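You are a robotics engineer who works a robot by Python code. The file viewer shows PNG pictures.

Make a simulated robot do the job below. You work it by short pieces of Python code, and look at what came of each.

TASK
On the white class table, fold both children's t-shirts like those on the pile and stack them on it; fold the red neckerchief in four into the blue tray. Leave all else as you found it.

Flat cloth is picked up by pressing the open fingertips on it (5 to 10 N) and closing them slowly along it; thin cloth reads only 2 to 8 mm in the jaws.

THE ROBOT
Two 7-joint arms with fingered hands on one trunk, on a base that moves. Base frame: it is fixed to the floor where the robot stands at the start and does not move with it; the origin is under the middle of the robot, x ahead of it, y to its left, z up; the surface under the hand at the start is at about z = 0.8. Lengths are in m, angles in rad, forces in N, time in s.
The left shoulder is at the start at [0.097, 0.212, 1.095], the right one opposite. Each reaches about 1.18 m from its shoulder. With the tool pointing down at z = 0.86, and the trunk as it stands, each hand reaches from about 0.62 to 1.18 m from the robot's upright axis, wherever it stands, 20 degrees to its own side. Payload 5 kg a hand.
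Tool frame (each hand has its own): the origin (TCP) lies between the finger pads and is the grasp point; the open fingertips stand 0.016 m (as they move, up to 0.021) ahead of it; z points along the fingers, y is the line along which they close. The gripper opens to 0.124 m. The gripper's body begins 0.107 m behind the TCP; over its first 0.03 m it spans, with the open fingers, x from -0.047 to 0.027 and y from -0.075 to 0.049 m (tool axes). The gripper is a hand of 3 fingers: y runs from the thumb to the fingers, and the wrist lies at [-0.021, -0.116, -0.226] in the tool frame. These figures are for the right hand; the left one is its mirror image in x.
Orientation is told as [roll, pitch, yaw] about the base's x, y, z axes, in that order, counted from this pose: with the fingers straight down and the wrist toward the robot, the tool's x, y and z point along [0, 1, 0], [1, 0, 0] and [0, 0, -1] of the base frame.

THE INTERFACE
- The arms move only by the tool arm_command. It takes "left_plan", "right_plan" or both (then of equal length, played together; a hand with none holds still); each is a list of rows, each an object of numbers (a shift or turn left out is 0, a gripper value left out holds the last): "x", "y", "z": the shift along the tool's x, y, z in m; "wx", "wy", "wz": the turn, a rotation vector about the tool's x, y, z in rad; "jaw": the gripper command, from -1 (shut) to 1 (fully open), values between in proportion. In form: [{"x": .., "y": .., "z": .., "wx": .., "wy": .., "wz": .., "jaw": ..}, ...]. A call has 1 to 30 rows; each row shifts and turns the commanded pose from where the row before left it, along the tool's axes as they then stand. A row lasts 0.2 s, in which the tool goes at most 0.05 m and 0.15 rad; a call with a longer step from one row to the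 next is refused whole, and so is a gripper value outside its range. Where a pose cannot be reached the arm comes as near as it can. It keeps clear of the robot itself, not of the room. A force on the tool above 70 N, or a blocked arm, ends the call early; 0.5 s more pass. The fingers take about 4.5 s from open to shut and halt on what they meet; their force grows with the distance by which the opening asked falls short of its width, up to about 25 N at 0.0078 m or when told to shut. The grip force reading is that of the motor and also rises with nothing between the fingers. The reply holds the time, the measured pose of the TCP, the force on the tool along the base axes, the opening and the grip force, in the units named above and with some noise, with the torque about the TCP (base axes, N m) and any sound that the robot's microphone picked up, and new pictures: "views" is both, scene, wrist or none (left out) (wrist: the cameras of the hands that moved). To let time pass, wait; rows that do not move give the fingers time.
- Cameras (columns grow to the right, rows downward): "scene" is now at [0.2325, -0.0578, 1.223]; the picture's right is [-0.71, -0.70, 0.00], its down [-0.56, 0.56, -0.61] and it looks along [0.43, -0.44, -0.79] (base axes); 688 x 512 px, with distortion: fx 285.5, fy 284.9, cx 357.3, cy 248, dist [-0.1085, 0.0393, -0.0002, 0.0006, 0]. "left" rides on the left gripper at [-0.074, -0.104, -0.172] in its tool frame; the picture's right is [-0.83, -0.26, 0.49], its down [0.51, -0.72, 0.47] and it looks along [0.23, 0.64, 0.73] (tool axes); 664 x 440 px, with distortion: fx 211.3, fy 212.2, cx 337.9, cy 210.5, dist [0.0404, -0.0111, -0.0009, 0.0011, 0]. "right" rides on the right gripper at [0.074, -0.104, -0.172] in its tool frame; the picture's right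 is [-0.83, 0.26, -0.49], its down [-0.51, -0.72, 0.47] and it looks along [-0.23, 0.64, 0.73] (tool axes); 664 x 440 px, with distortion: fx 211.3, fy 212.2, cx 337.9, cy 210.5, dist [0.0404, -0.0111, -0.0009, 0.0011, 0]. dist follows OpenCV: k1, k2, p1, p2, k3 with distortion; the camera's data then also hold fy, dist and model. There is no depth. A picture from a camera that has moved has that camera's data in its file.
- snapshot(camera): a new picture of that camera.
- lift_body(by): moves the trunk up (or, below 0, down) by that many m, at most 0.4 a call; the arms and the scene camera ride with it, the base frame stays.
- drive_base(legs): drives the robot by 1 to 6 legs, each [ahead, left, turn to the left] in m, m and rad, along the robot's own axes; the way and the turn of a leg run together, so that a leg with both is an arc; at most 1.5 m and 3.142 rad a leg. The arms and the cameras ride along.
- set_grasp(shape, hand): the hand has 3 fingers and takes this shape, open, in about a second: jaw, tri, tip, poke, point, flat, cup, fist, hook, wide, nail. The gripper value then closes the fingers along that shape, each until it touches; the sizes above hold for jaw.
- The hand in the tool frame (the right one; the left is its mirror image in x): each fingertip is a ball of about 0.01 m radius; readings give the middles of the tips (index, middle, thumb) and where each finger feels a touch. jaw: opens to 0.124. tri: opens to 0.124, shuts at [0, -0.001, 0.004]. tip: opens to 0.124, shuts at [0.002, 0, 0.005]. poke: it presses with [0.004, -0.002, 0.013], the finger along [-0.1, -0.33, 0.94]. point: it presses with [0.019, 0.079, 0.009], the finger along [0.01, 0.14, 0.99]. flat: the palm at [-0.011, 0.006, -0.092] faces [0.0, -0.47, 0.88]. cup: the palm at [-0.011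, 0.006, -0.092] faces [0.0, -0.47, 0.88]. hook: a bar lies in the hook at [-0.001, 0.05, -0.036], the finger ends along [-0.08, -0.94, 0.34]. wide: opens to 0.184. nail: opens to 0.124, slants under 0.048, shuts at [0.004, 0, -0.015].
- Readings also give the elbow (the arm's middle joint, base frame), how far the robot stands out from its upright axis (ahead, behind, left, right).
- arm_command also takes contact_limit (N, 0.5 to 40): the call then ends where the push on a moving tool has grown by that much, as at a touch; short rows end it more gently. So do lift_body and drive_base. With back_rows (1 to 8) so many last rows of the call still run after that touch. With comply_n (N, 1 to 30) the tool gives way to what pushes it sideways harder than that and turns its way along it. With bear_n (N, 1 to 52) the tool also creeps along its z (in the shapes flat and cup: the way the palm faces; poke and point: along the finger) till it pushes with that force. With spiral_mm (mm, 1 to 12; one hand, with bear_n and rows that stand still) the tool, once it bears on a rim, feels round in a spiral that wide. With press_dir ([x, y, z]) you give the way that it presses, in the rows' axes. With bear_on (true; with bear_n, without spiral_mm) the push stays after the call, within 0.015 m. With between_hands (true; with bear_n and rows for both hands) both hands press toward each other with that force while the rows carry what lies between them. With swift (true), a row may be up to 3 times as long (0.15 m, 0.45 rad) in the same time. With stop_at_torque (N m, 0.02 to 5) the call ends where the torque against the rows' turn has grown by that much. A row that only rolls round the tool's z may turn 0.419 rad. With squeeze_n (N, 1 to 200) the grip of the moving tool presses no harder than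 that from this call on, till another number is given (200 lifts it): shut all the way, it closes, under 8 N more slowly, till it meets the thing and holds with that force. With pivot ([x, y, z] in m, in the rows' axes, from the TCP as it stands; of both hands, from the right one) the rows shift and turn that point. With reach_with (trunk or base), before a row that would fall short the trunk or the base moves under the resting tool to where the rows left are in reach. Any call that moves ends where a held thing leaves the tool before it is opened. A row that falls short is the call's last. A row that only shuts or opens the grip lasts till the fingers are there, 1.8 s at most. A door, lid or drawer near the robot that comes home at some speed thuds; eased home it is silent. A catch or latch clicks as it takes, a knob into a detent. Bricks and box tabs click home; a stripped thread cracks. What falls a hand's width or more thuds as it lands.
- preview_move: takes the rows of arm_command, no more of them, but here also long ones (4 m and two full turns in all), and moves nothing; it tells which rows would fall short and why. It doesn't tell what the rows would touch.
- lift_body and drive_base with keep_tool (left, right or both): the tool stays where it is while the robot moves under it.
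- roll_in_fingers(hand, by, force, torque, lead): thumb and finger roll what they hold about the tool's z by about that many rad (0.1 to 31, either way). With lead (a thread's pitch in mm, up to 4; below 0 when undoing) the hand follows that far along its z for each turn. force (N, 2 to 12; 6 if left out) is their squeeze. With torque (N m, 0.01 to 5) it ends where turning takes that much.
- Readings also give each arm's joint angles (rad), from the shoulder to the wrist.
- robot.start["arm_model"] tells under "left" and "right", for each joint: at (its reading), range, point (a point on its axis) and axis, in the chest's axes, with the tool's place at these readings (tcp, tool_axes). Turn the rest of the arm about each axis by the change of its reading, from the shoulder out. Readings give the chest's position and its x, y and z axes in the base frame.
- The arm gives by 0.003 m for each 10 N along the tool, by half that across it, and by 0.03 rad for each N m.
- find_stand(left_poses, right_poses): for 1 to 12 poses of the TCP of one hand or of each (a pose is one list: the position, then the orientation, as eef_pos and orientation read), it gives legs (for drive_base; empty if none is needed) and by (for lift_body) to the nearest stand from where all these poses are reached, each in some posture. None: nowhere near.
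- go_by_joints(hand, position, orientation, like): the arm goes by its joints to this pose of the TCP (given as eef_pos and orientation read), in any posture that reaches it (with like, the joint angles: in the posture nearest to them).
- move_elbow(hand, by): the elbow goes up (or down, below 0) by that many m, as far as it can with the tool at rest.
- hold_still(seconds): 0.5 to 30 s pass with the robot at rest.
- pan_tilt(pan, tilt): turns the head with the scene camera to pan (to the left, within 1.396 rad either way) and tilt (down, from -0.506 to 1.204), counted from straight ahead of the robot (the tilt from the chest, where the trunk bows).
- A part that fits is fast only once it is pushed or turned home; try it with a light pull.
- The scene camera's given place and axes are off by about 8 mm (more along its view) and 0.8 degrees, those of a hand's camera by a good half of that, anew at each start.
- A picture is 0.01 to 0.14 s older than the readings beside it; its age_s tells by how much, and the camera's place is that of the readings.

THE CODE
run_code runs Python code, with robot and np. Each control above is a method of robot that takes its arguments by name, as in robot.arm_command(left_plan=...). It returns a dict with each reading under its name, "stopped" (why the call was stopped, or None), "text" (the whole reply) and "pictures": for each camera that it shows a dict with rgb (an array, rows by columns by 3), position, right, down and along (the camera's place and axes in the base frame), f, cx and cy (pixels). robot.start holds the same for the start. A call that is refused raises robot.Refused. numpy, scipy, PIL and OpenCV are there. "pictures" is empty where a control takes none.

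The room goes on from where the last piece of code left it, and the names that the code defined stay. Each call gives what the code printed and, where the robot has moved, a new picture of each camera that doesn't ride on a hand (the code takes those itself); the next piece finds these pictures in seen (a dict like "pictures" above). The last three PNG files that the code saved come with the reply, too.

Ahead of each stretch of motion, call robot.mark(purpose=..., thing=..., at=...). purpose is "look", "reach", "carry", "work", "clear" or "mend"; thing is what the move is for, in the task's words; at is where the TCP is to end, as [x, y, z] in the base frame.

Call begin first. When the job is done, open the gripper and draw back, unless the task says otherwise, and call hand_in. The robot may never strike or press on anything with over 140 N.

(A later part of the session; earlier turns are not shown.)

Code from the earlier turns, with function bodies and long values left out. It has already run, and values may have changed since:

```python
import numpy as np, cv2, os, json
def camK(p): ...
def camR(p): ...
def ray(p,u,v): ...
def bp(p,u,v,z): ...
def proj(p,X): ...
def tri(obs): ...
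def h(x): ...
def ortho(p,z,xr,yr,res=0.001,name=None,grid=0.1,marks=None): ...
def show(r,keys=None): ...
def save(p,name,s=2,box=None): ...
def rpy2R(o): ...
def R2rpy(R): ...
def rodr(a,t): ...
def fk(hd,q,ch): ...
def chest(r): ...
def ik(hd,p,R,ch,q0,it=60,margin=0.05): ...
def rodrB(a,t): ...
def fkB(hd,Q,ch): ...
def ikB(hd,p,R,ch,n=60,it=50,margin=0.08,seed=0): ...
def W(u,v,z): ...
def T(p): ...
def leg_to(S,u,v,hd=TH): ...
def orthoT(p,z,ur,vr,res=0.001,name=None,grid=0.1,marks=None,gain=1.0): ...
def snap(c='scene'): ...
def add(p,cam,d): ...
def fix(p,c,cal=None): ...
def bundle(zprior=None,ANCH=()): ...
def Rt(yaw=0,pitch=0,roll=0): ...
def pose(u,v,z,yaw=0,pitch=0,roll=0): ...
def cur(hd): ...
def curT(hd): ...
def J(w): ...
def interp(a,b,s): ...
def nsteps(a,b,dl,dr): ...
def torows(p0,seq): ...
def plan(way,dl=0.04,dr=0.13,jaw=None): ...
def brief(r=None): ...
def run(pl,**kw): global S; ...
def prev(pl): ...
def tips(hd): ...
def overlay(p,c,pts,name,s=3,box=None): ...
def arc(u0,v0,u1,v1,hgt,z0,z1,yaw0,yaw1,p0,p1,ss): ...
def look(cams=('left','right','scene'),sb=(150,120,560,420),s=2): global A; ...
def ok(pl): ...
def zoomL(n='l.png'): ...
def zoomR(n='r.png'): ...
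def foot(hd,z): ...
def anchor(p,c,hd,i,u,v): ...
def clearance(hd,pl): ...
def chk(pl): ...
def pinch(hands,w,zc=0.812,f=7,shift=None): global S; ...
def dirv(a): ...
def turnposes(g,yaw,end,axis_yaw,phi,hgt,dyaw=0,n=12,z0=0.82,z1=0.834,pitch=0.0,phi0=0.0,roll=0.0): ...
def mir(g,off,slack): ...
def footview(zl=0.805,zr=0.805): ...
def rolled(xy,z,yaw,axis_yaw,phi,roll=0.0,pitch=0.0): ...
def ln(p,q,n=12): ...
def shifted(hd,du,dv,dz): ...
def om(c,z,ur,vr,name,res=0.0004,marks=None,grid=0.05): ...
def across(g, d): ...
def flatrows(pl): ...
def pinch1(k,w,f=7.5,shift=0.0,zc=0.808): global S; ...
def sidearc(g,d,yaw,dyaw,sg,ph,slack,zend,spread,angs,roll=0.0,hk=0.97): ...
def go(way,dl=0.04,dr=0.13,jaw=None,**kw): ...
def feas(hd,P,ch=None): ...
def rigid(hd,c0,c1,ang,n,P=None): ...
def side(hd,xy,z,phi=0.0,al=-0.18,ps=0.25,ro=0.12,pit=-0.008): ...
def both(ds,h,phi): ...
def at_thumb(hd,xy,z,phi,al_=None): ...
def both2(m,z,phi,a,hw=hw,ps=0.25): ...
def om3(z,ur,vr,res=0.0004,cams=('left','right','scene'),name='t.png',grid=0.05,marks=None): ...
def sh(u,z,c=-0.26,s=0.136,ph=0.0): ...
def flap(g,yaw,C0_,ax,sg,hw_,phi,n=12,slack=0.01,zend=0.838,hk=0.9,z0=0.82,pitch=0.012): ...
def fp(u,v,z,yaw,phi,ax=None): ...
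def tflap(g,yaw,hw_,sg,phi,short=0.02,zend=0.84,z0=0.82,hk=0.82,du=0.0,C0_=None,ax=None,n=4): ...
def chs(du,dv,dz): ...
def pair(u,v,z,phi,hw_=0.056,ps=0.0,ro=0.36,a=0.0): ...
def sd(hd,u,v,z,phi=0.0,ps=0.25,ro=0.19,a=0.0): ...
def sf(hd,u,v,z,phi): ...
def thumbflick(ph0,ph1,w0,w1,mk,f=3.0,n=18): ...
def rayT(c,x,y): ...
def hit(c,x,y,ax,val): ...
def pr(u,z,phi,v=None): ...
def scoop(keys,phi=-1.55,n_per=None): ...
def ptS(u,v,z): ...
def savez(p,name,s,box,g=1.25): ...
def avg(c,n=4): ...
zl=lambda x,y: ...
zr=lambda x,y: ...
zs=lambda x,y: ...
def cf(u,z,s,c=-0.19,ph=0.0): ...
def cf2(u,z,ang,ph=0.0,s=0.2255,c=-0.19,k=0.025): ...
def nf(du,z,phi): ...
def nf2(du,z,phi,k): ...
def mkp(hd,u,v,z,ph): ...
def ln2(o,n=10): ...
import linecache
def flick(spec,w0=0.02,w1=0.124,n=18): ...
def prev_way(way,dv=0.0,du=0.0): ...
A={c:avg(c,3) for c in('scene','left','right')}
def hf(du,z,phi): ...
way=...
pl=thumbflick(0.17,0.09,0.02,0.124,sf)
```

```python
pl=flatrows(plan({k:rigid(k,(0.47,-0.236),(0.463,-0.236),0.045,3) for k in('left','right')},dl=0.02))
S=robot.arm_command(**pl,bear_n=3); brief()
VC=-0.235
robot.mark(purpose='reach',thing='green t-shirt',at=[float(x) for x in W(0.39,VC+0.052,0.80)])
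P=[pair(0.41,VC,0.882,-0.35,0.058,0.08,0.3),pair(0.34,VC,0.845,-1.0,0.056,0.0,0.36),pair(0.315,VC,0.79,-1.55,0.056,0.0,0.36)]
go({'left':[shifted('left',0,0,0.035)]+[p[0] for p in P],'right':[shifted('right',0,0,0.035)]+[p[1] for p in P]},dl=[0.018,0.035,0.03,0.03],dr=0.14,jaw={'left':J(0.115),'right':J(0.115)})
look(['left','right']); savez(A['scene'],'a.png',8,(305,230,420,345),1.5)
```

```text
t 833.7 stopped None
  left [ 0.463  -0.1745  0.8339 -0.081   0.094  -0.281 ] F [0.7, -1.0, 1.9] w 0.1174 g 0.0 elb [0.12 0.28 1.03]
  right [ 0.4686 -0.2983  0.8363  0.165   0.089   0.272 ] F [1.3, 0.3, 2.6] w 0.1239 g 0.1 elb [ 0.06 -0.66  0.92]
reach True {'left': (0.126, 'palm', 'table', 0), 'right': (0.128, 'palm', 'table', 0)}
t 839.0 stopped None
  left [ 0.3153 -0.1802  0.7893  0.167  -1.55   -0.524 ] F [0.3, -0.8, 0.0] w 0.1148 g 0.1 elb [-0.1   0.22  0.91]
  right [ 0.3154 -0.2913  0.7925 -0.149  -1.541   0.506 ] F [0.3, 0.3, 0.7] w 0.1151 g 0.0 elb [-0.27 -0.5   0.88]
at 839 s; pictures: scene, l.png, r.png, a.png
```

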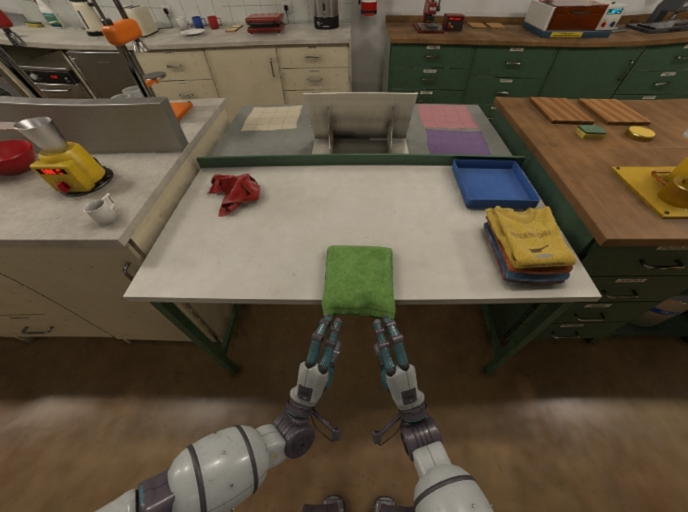

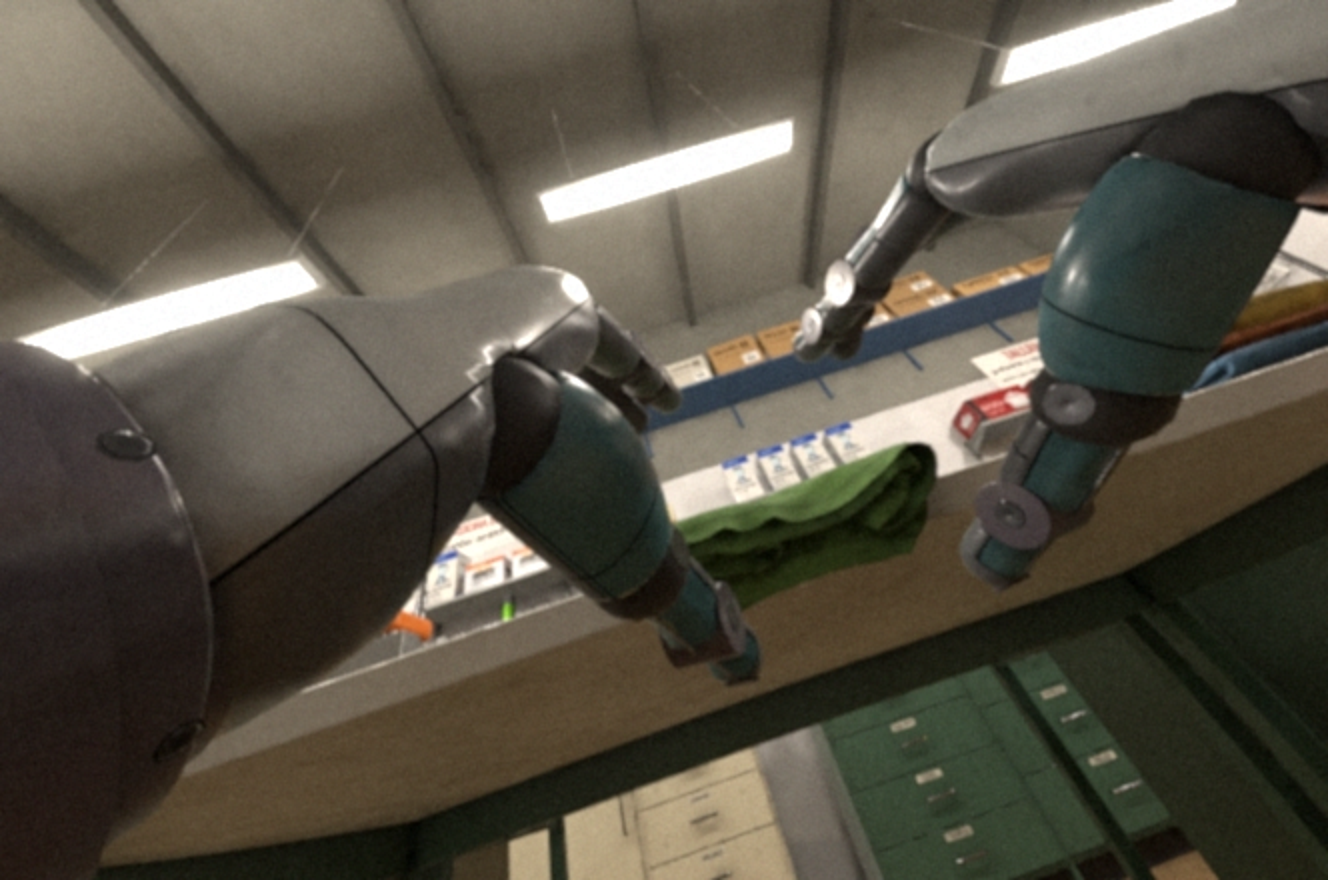

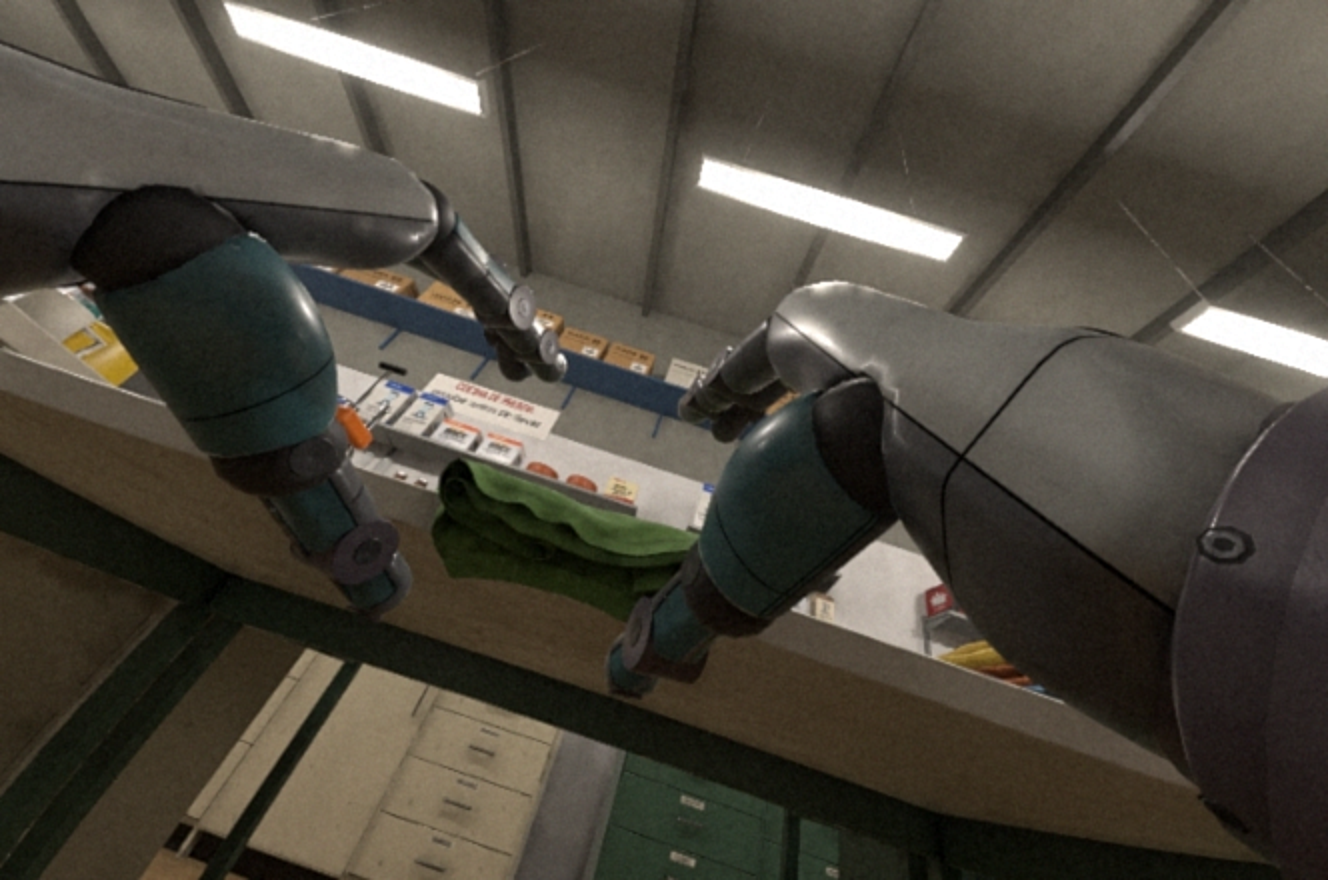

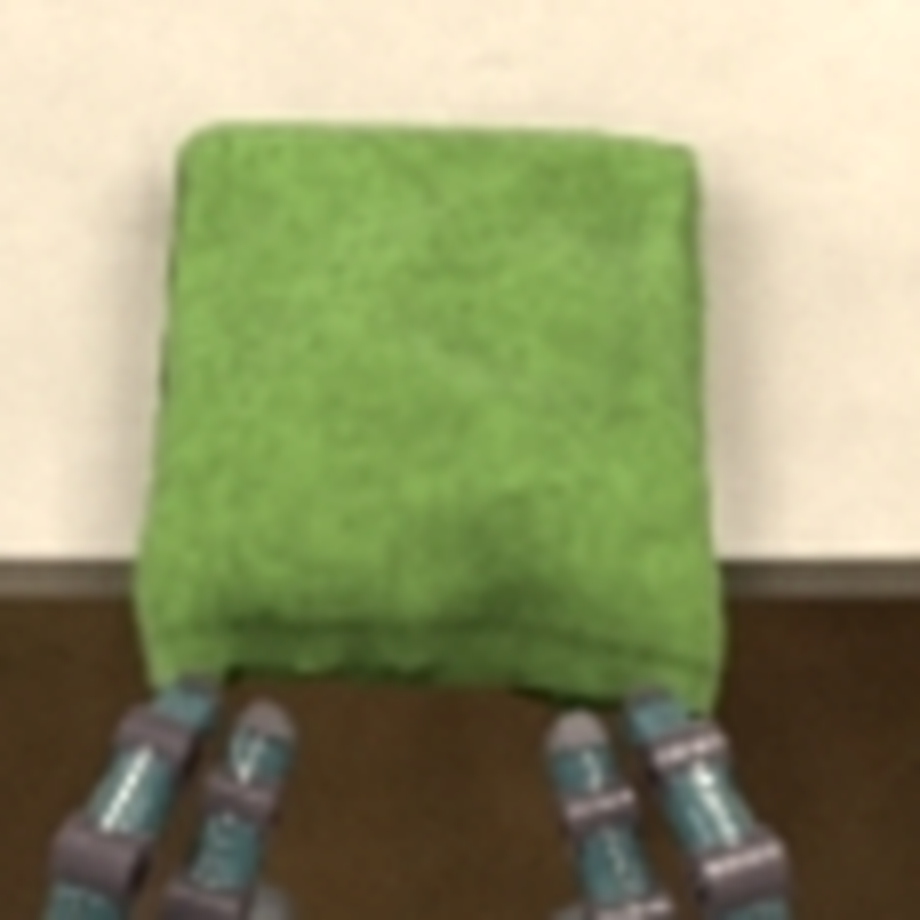

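```python
Lc,Rc,Sc=[fix(A[c],c) for c in ('left','right','scene')]
for u in (0.37,0.39):
    print(u,[hit(Rc,x/2,y/2,0,u) for x,y in ((450,576),(622,616),(455,459),(432,530))],[hit(Lc,x/2,y/2,0,u) for x,y in ((912,552),(745,607),(925,444),(936,470))])
print([hit(Sc,305+x/8,230+y/8,2,0.815) for x,y in ((140,580),(720,600),(185,135),(692,150))])
```

```text
0.37 [array([ 0.37 , -0.188,  0.741]), array([ 0.37 , -0.279,  0.749]), array([ 0.37 , -0.152,  0.803]), array([ 0.37 , -0.166,  0.76 ])] [array([ 0.37 , -0.284,  0.748]), array([ 0.37 , -0.193,  0.748]), array([ 0.37 , -0.328,  0.803]), array([ 0.37 , -0.323,  0.785])]
0.39 [array([ 0.39 , -0.18 ,  0.745]), array([ 0.39 , -0.279,  0.753]), array([ 0.39 , -0.141,  0.812]), array([ 0.39 , -0.156,  0.765])] [array([ 0.39 , -0.293,  0.753]), array([ 0.39 , -0.194,  0.753]), array([ 0.39 , -0.34 ,  0.812]), array([ 0.39 , -0.335,  0.793])]
[array([ 0.393, -0.143,  0.815]), array([ 0.389, -0.329,  0.815]), array([ 0.583, -0.142,  0.815]), array([ 0.578, -0.331,  0.815])]
at 839 s; pictures: none, as the robot has not moved
```

```python
VC=-0.236
P=[pr(0.37,0.786,-1.55),pr(0.432,0.786,-1.55)]
go({'left':[p[0] for p in P],'right':[p[1] for p in P]},dl=[0.02,0.014],jaw={'left':J(0.122),'right':J(0.122)})
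assert not S['stopped']
pl=scoop([(0.432,0.715,0.122,0),(0.432,0.731,0.112,2),(0.414,0.740,0.096,3),(0.398,0.753,0.08,3),(0.388,0.768,0.06,4)])
assert ok(pl)
run(pl); print(tips('left'),tips('right'))
look(['left','right']); savez(A['scene'],'a.png',8,(305,230,420,345),1.5)
```

```text
reach True {'left': (0.039, 'palm', 'table', 7), 'right': (0.039, 'palm', 'table', 7)}
t 841.8 stopped None
  left [ 0.4318 -0.1839  0.7866 -0.102  -1.546  -0.272 ] F [-0.1, -0.7, -0.1] w 0.1212 g 0.1 elb [-0.03  0.2   0.9 ]
  right [ 0.4309 -0.2871  0.7905  0.185  -1.553   0.196 ] F [0.1, 0.2, 0.6] w 0.1163 g 0.1 elb [-0.15 -0.54  0.85]
t 844.6 stopped None
  left [ 0.3882 -0.1837  0.8072 -0.161  -1.555  -0.223 ] F [0.3, -0.5, -0.3] w 0.06 g 0.0 elb [-0.06  0.22  0.91]
  right [ 0.3894 -0.2885  0.8106 -0.276  -1.552   0.656 ] F [0.2, 0.4, 0.4] w 0.0616 g 0.1 elb [-0.2  -0.55  0.86]
[[ 0.3895 -0.1944  0.8456]
 [ 0.3988 -0.1718  0.8468]
 [ 0.3916 -0.1849  0.7661]] [[ 0.3917 -0.2792  0.85  ]
 [ 0.4003 -0.3011  0.8504]
 [ 0.3928 -0.2867  0.769 ]]
at 845 s; pictures: scene, l.png, r.png, a.png
```

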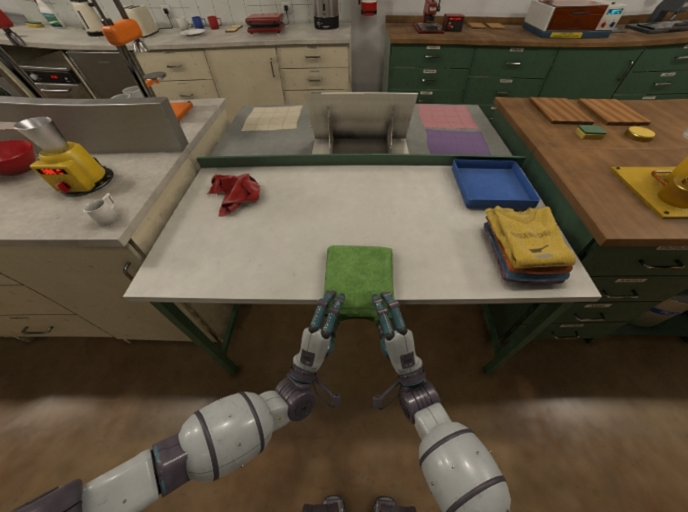

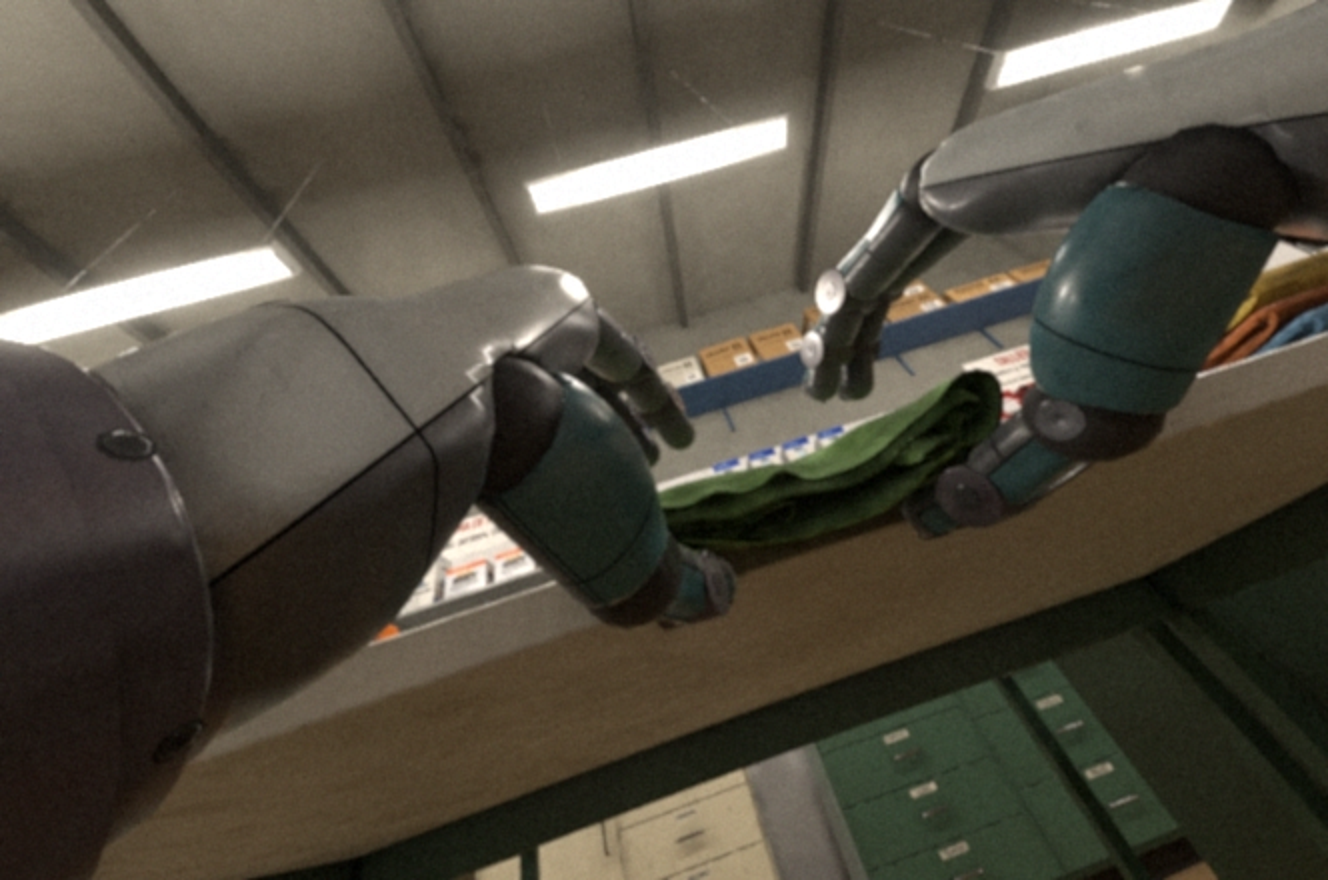

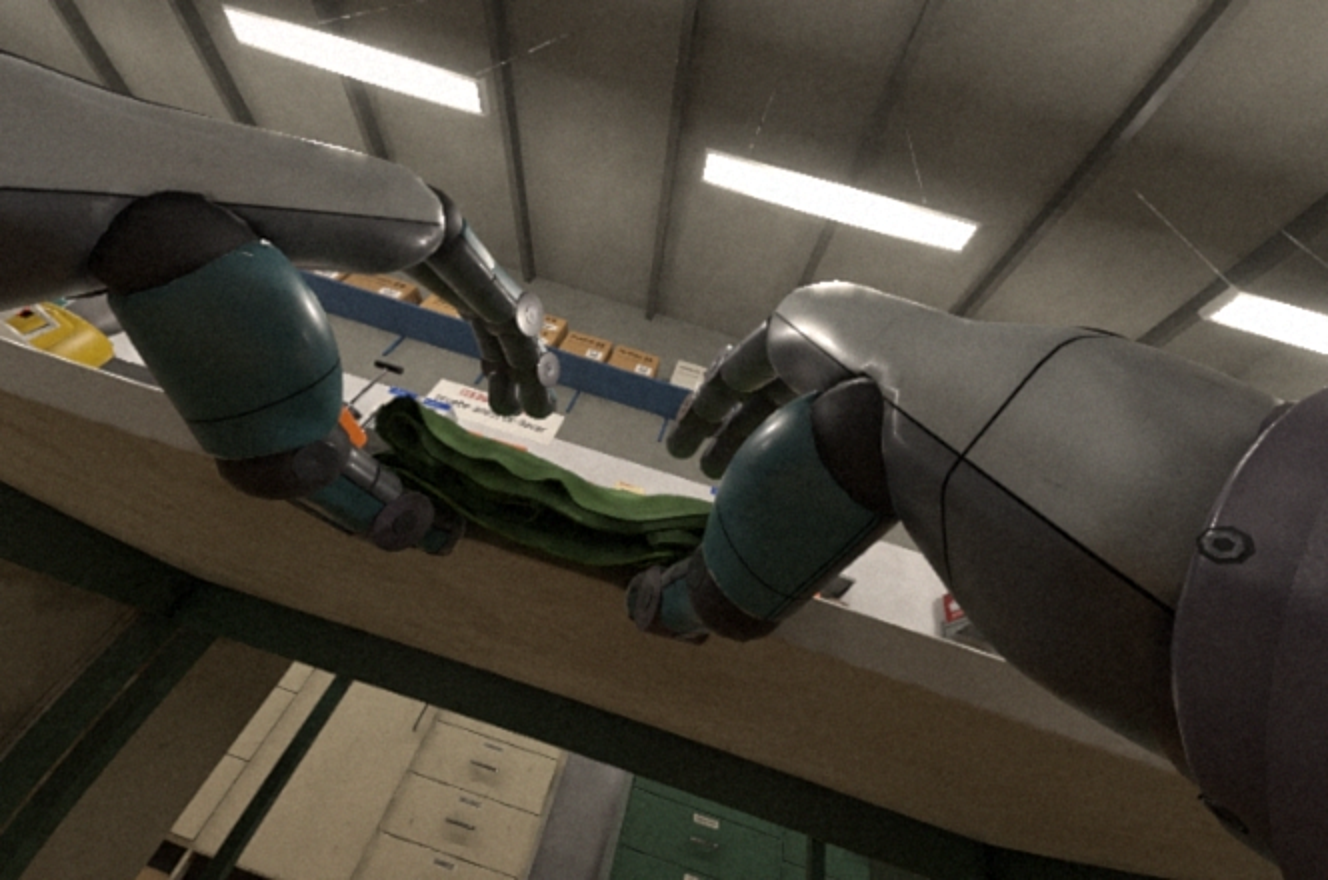

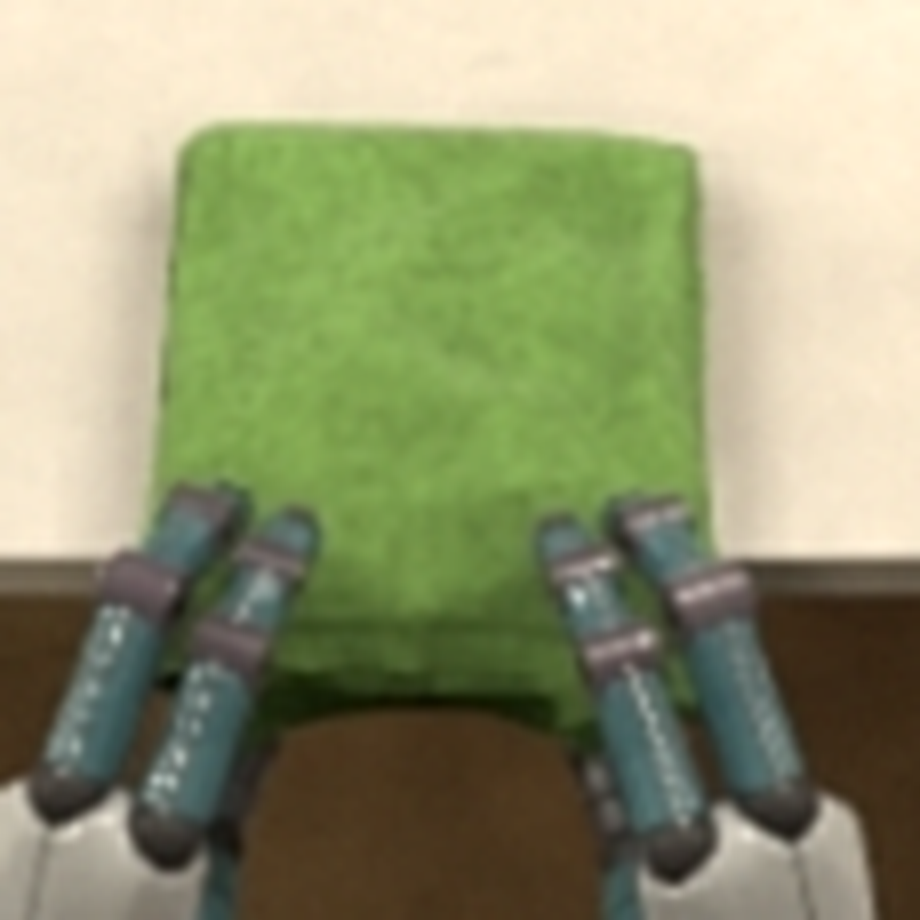

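```python
pl=scoop([(0.388,0.768,0.06,0),(0.388,0.79,0.045,3),(0.390,0.802,0.02,5)])
for k in pl: pl[k]+= [{'jaw':-1}]*3
assert ok(pl); run(pl); print(tips('left'),tips('right'))
robot.mark(purpose='carry',thing='green t-shirt',at=[float(x) for x in W(0.652,-0.686,0.93)])
P=[pr(0.392,0.845,-1.35),pr(0.412,0.885,-1.05)]
go({'left':[p[0] for p in P],'right':[p[1] for p in P]},dl=0.015,dr=0.1)
look(['left','right']); savez(A['scene'],'a.png',8,(305,220,420,335),1.5)
```

```text
t 850.2 stopped None
  left [ 0.3903 -0.1839  0.8222 -0.1    -1.546  -0.283 ] F [0.1, -0.6, -0.2] w 0.0 g 24.5 elb [-0.06  0.22  0.92]
  right [ 0.3896 -0.2879  0.8243  0.129  -1.544   0.251 ] F [0.4, 0.6, 0.6] w 0.0 g 25.4 elb [-0.2  -0.55  0.86]
[[ 0.3924 -0.196   0.831 ]
 [ 0.4027 -0.1718  0.8301]
 [ 0.3946 -0.187   0.8085]] [[ 0.3923 -0.2789  0.831 ]
 [ 0.4013 -0.301   0.8323]
 [ 0.3943 -0.2863  0.8105]]
reach True {'left': (0.084, 'palm', 'table', 0), 'right': (0.085, 'palm', 'table', 0)}
t 852.0 stopped None
  left [ 0.4122 -0.1837  0.8848  0.005  -1.045  -0.386 ] F [0.5, -0.7, -0.8] w 0.0 g 25.0 elb [-0.11  0.25  0.93]
  right [ 0.412  -0.2872  0.8885  0.012  -1.052   0.374 ] F [0.3, 0.6, 0.1] w 0.0 g 24.9 elb [-0.24 -0.53  0.87]
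at 853 s; pictures: scene, l.png, r.png, a.png
```

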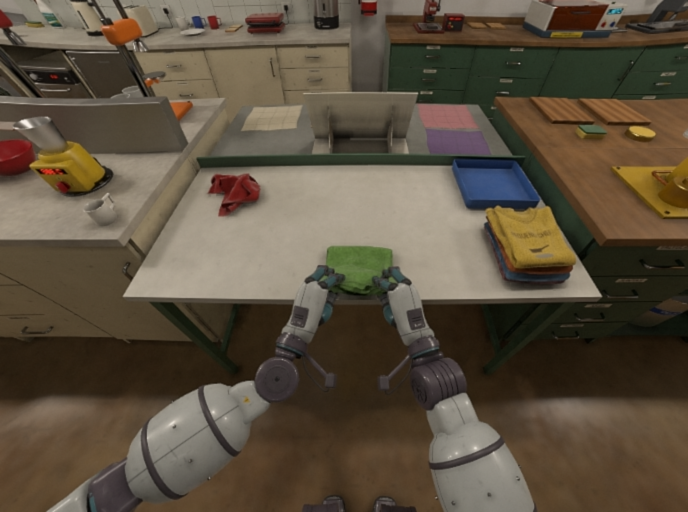

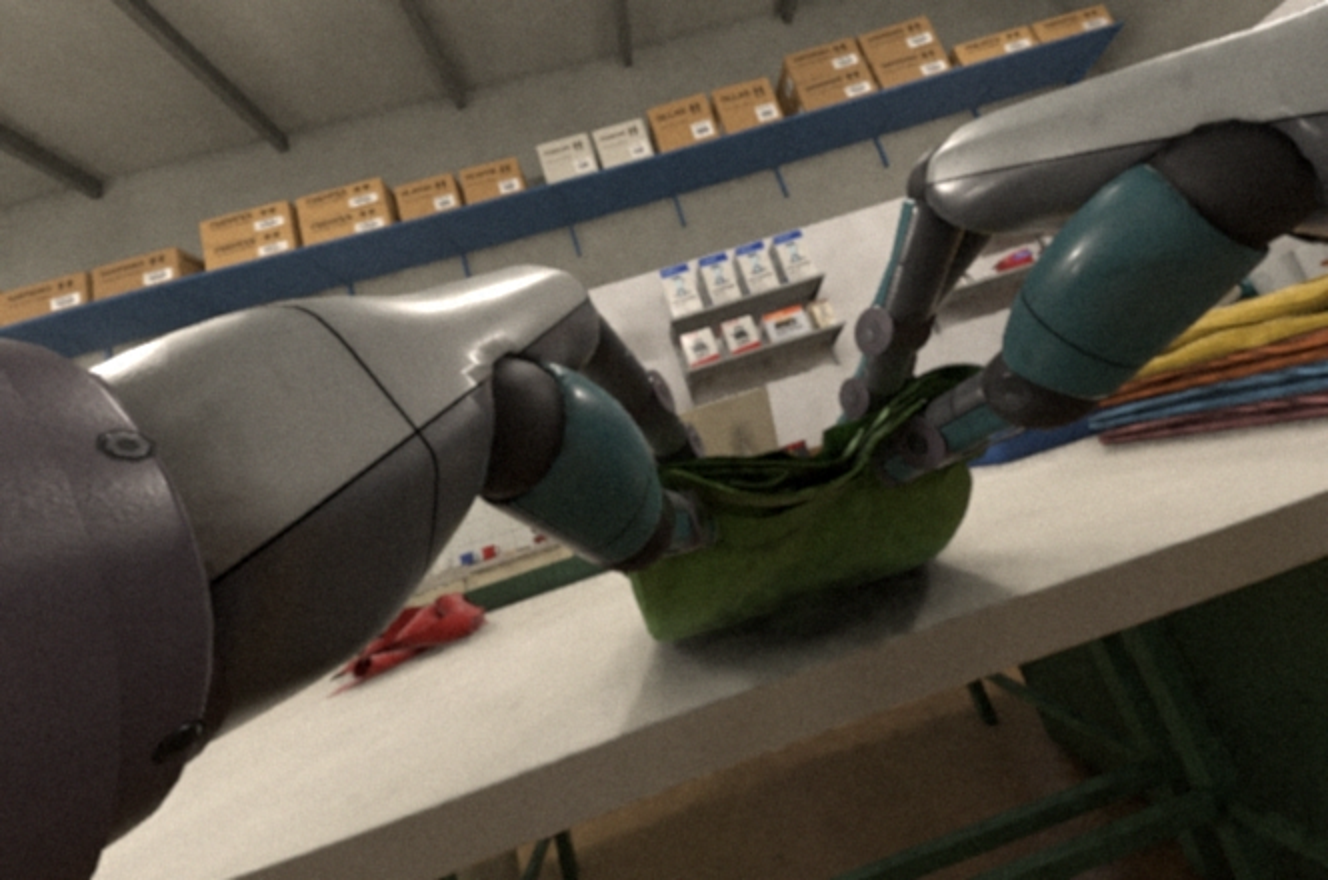

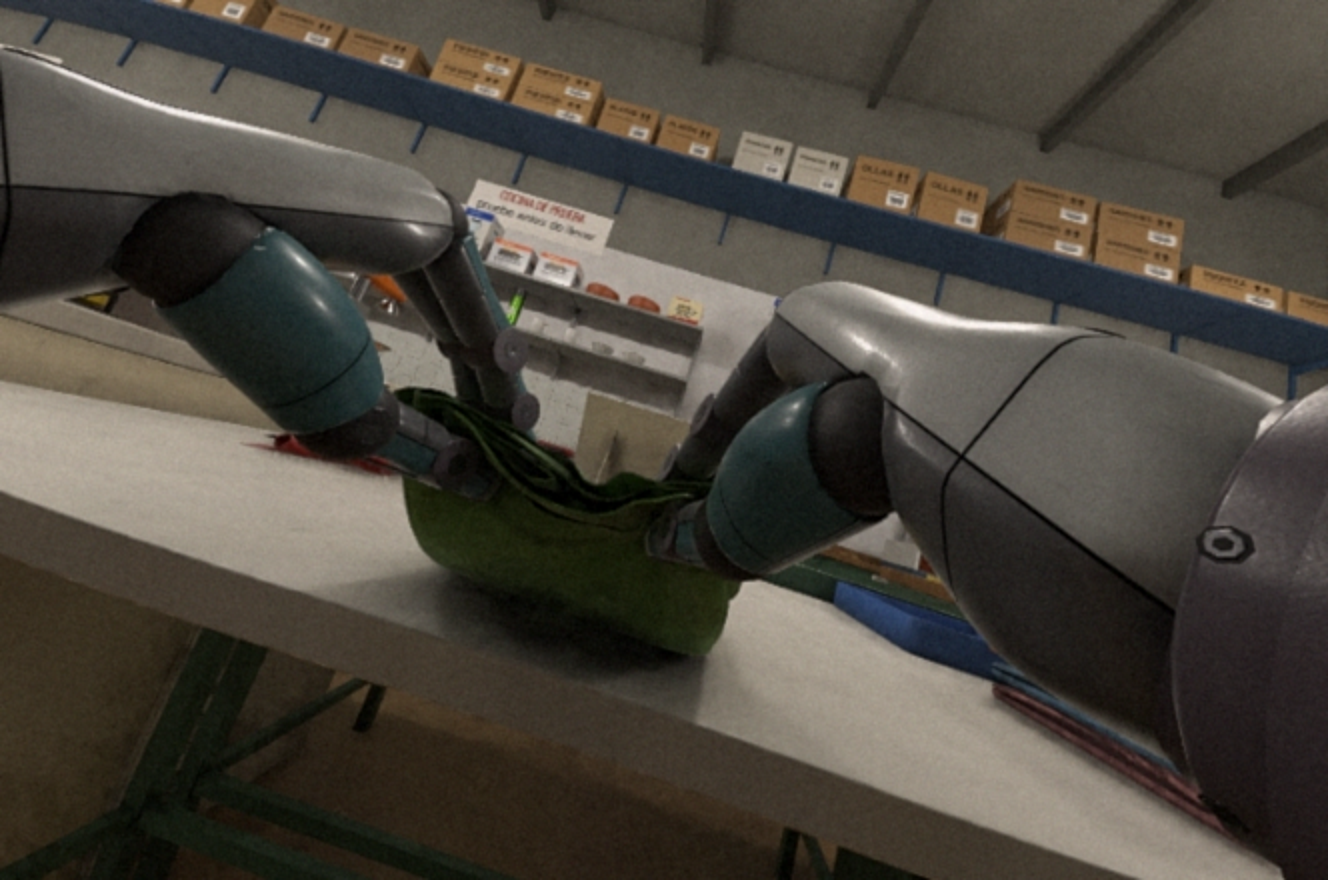

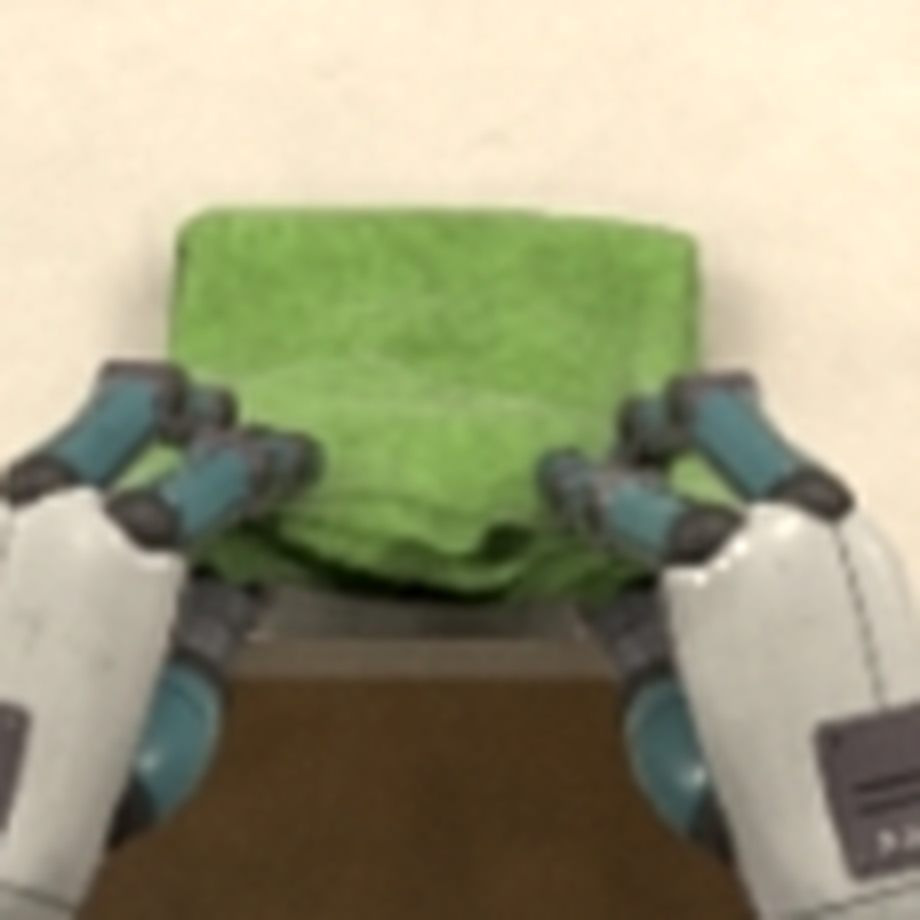

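```python
brief()
P=[pr(0.45,0.96,-0.7),pr(0.475,1.04,-0.4),pr(0.46,1.135,-0.3)]
go({'left':[p[0] for p in P],'right':[p[1] for p in P]},dl=0.022,dr=0.1)
look(['left','right']); savez(A['scene'],'a.png',5,(280,110,440,330),1.4)
```

```text
t 852.0 stopped None
  left [ 0.4122 -0.1837  0.8848  0.005  -1.045  -0.386 ] F [0.5, -0.7, -0.8] w 0.0 g 25.0 elb [-0.11  0.25  0.93]
  right [ 0.412  -0.2872  0.8885  0.012  -1.052   0.374 ] F [0.3, 0.6, 0.1] w 0.0 g 24.9 elb [-0.24 -0.53  0.87]
reach True {'left': (0.128, 'palm', 'table', 0), 'right': (0.131, 'palm', 'table', 0)}
t 858.8 stopped None
  left [ 0.4581 -0.1836  1.1357  0.01   -0.305  -0.386 ] F [0.3, -0.7, -0.7] w 0.0 g 25.0 elb [0.16 0.29 1.08]
  right [ 0.4597 -0.2896  1.1388 -0.004  -0.304   0.388 ] F [0.8, 0.6, 0.2] w 0.0 g 25.5 elb [ 0.13 -0.56  0.91]
at 859 s; pictures: scene, l.png, r.png, a.png
```

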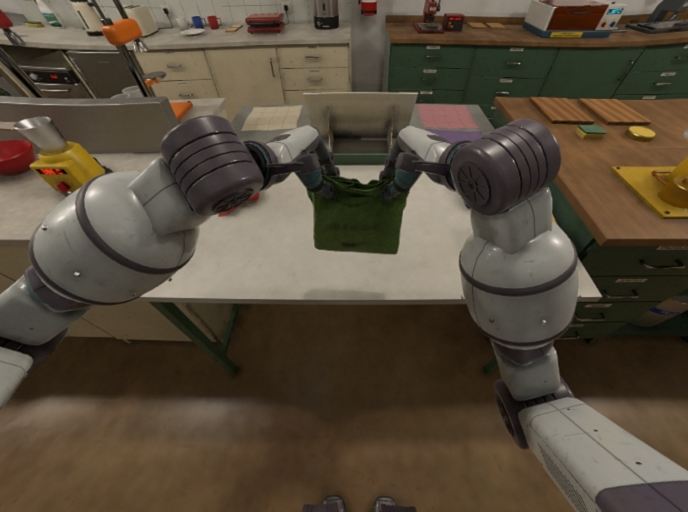

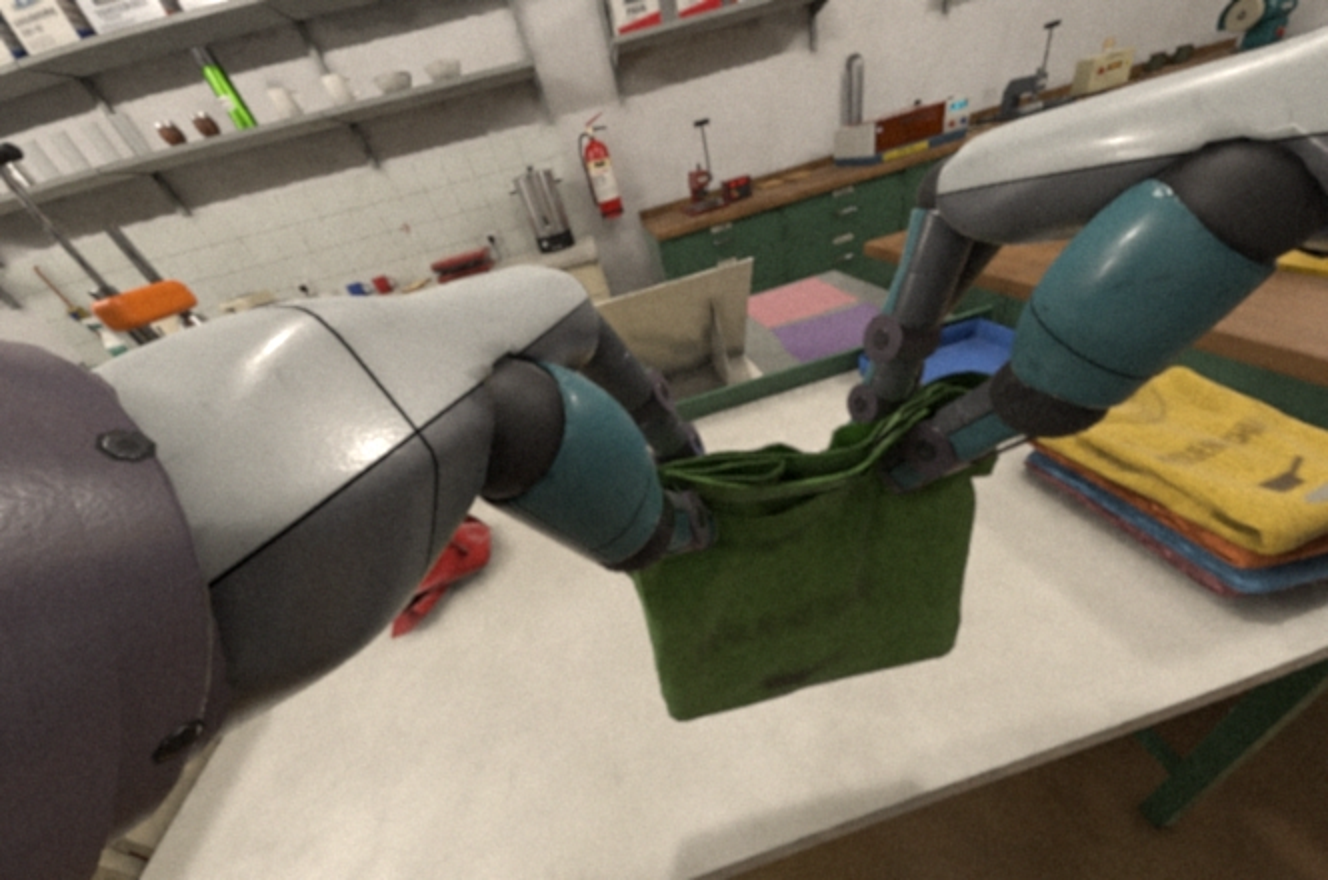

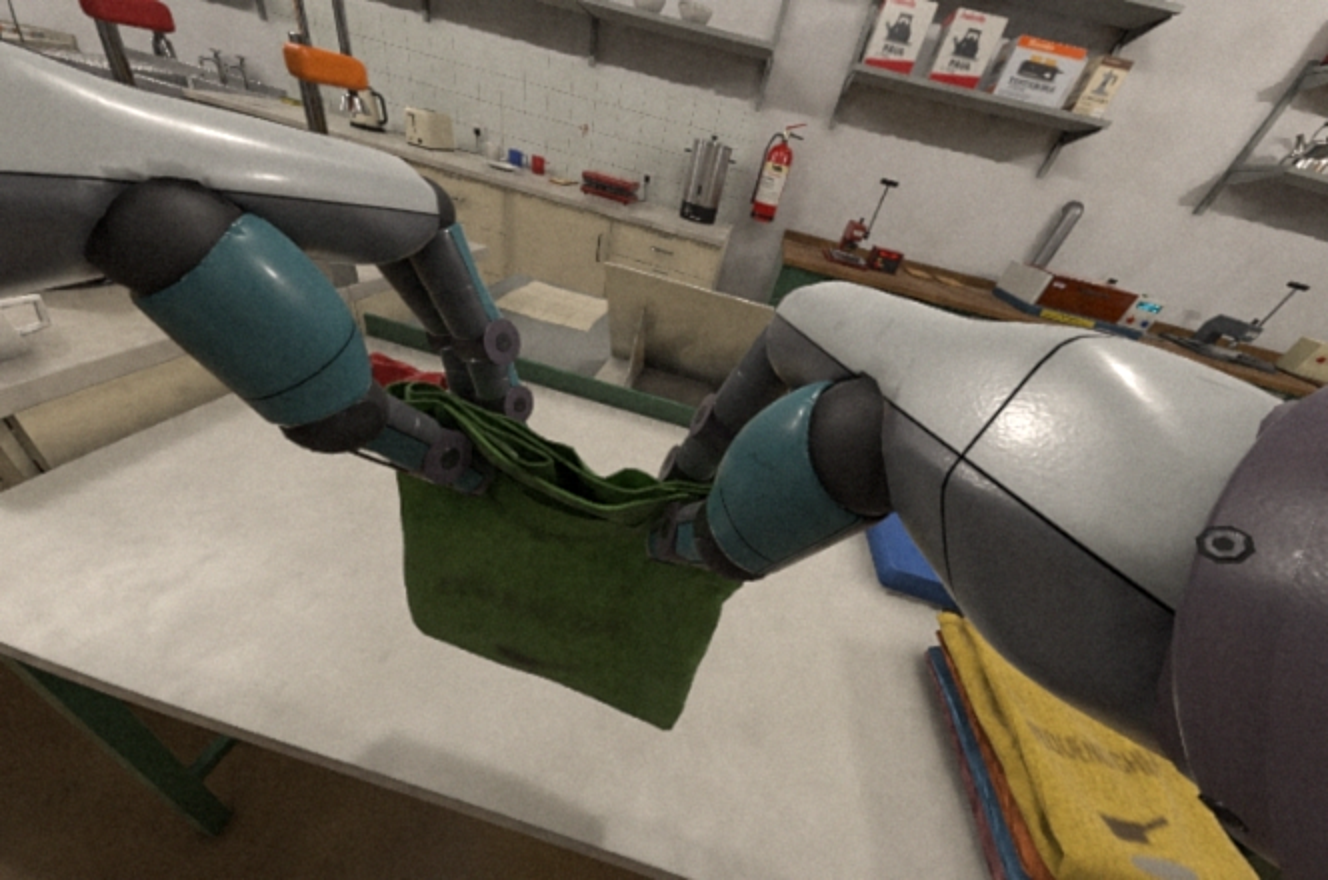

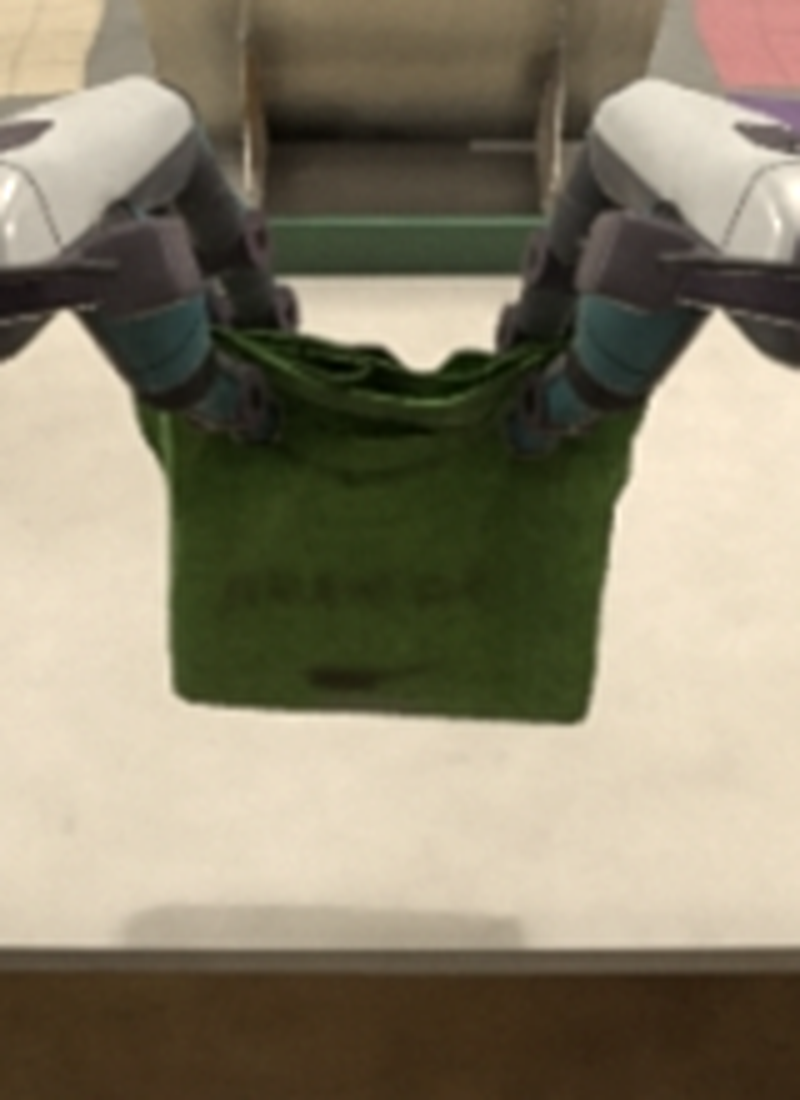

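```python
Lc,Rc,Sc=[fix(A[c],c) for c in ('left','right','scene')]
zs=[]
for nm,o in (('foldL',[(Lc,337,359),(Rc,209,315),(Sc,280+180/5,110+697/5)]),('foldR',[(Lc,476,326),(Rc,335,364),(Sc,280+583/5,110+720/5)])):
    X,e=tri(o); print(nm,T(X).round(3),e); zs.append(X[2])
assert min(zs)>0.92
lg=leg_to(S,-0.135,-0.73); print(lg)
S=robot.drive_base(legs=[lg]); brief(); print(T(np.r_[S['robot x, y, heading'][:2],0]),S['robot x, y, heading'])
A={c:avg(c,3) for c in('scene','left','right')}
save(A['left'],'l.png'); save(A['right'],'r.png'); savez(A['scene'],'a.png',6,(280,130,440,310),1.4)
```

```text
foldL [ 0.449 -0.136  0.96 ] [0.001, 0.0006, 0.0005]
foldR [ 0.438 -0.323  0.961] [0.0031, 0.0034, 0.0011]
[0.015389851207870054, -0.4857128758768663, -0.0010000000000000009]
t 864.7 stopped None
  left [ 0.4751 -0.6679  1.135   0.015  -0.305  -0.384 ] F [0.3, -0.5, -0.8] w 0.0 g 24.9 elb [ 0.18 -0.19  1.08]
  right [ 4.7760e-01 -7.7330e-01  1.1383e+00  1.0000e-03 -3.0400e-01  3.8900e-01] F [0.6, 0.2, 0.2] w 0.0 g 25.4 elb [ 0.15 -1.04  0.91]
[-0.13149117 -0.72873134  0.        ] [-0.4227, -0.608, -0.421]
at 865 s; pictures: scene, l.png, r.png, a.png
```

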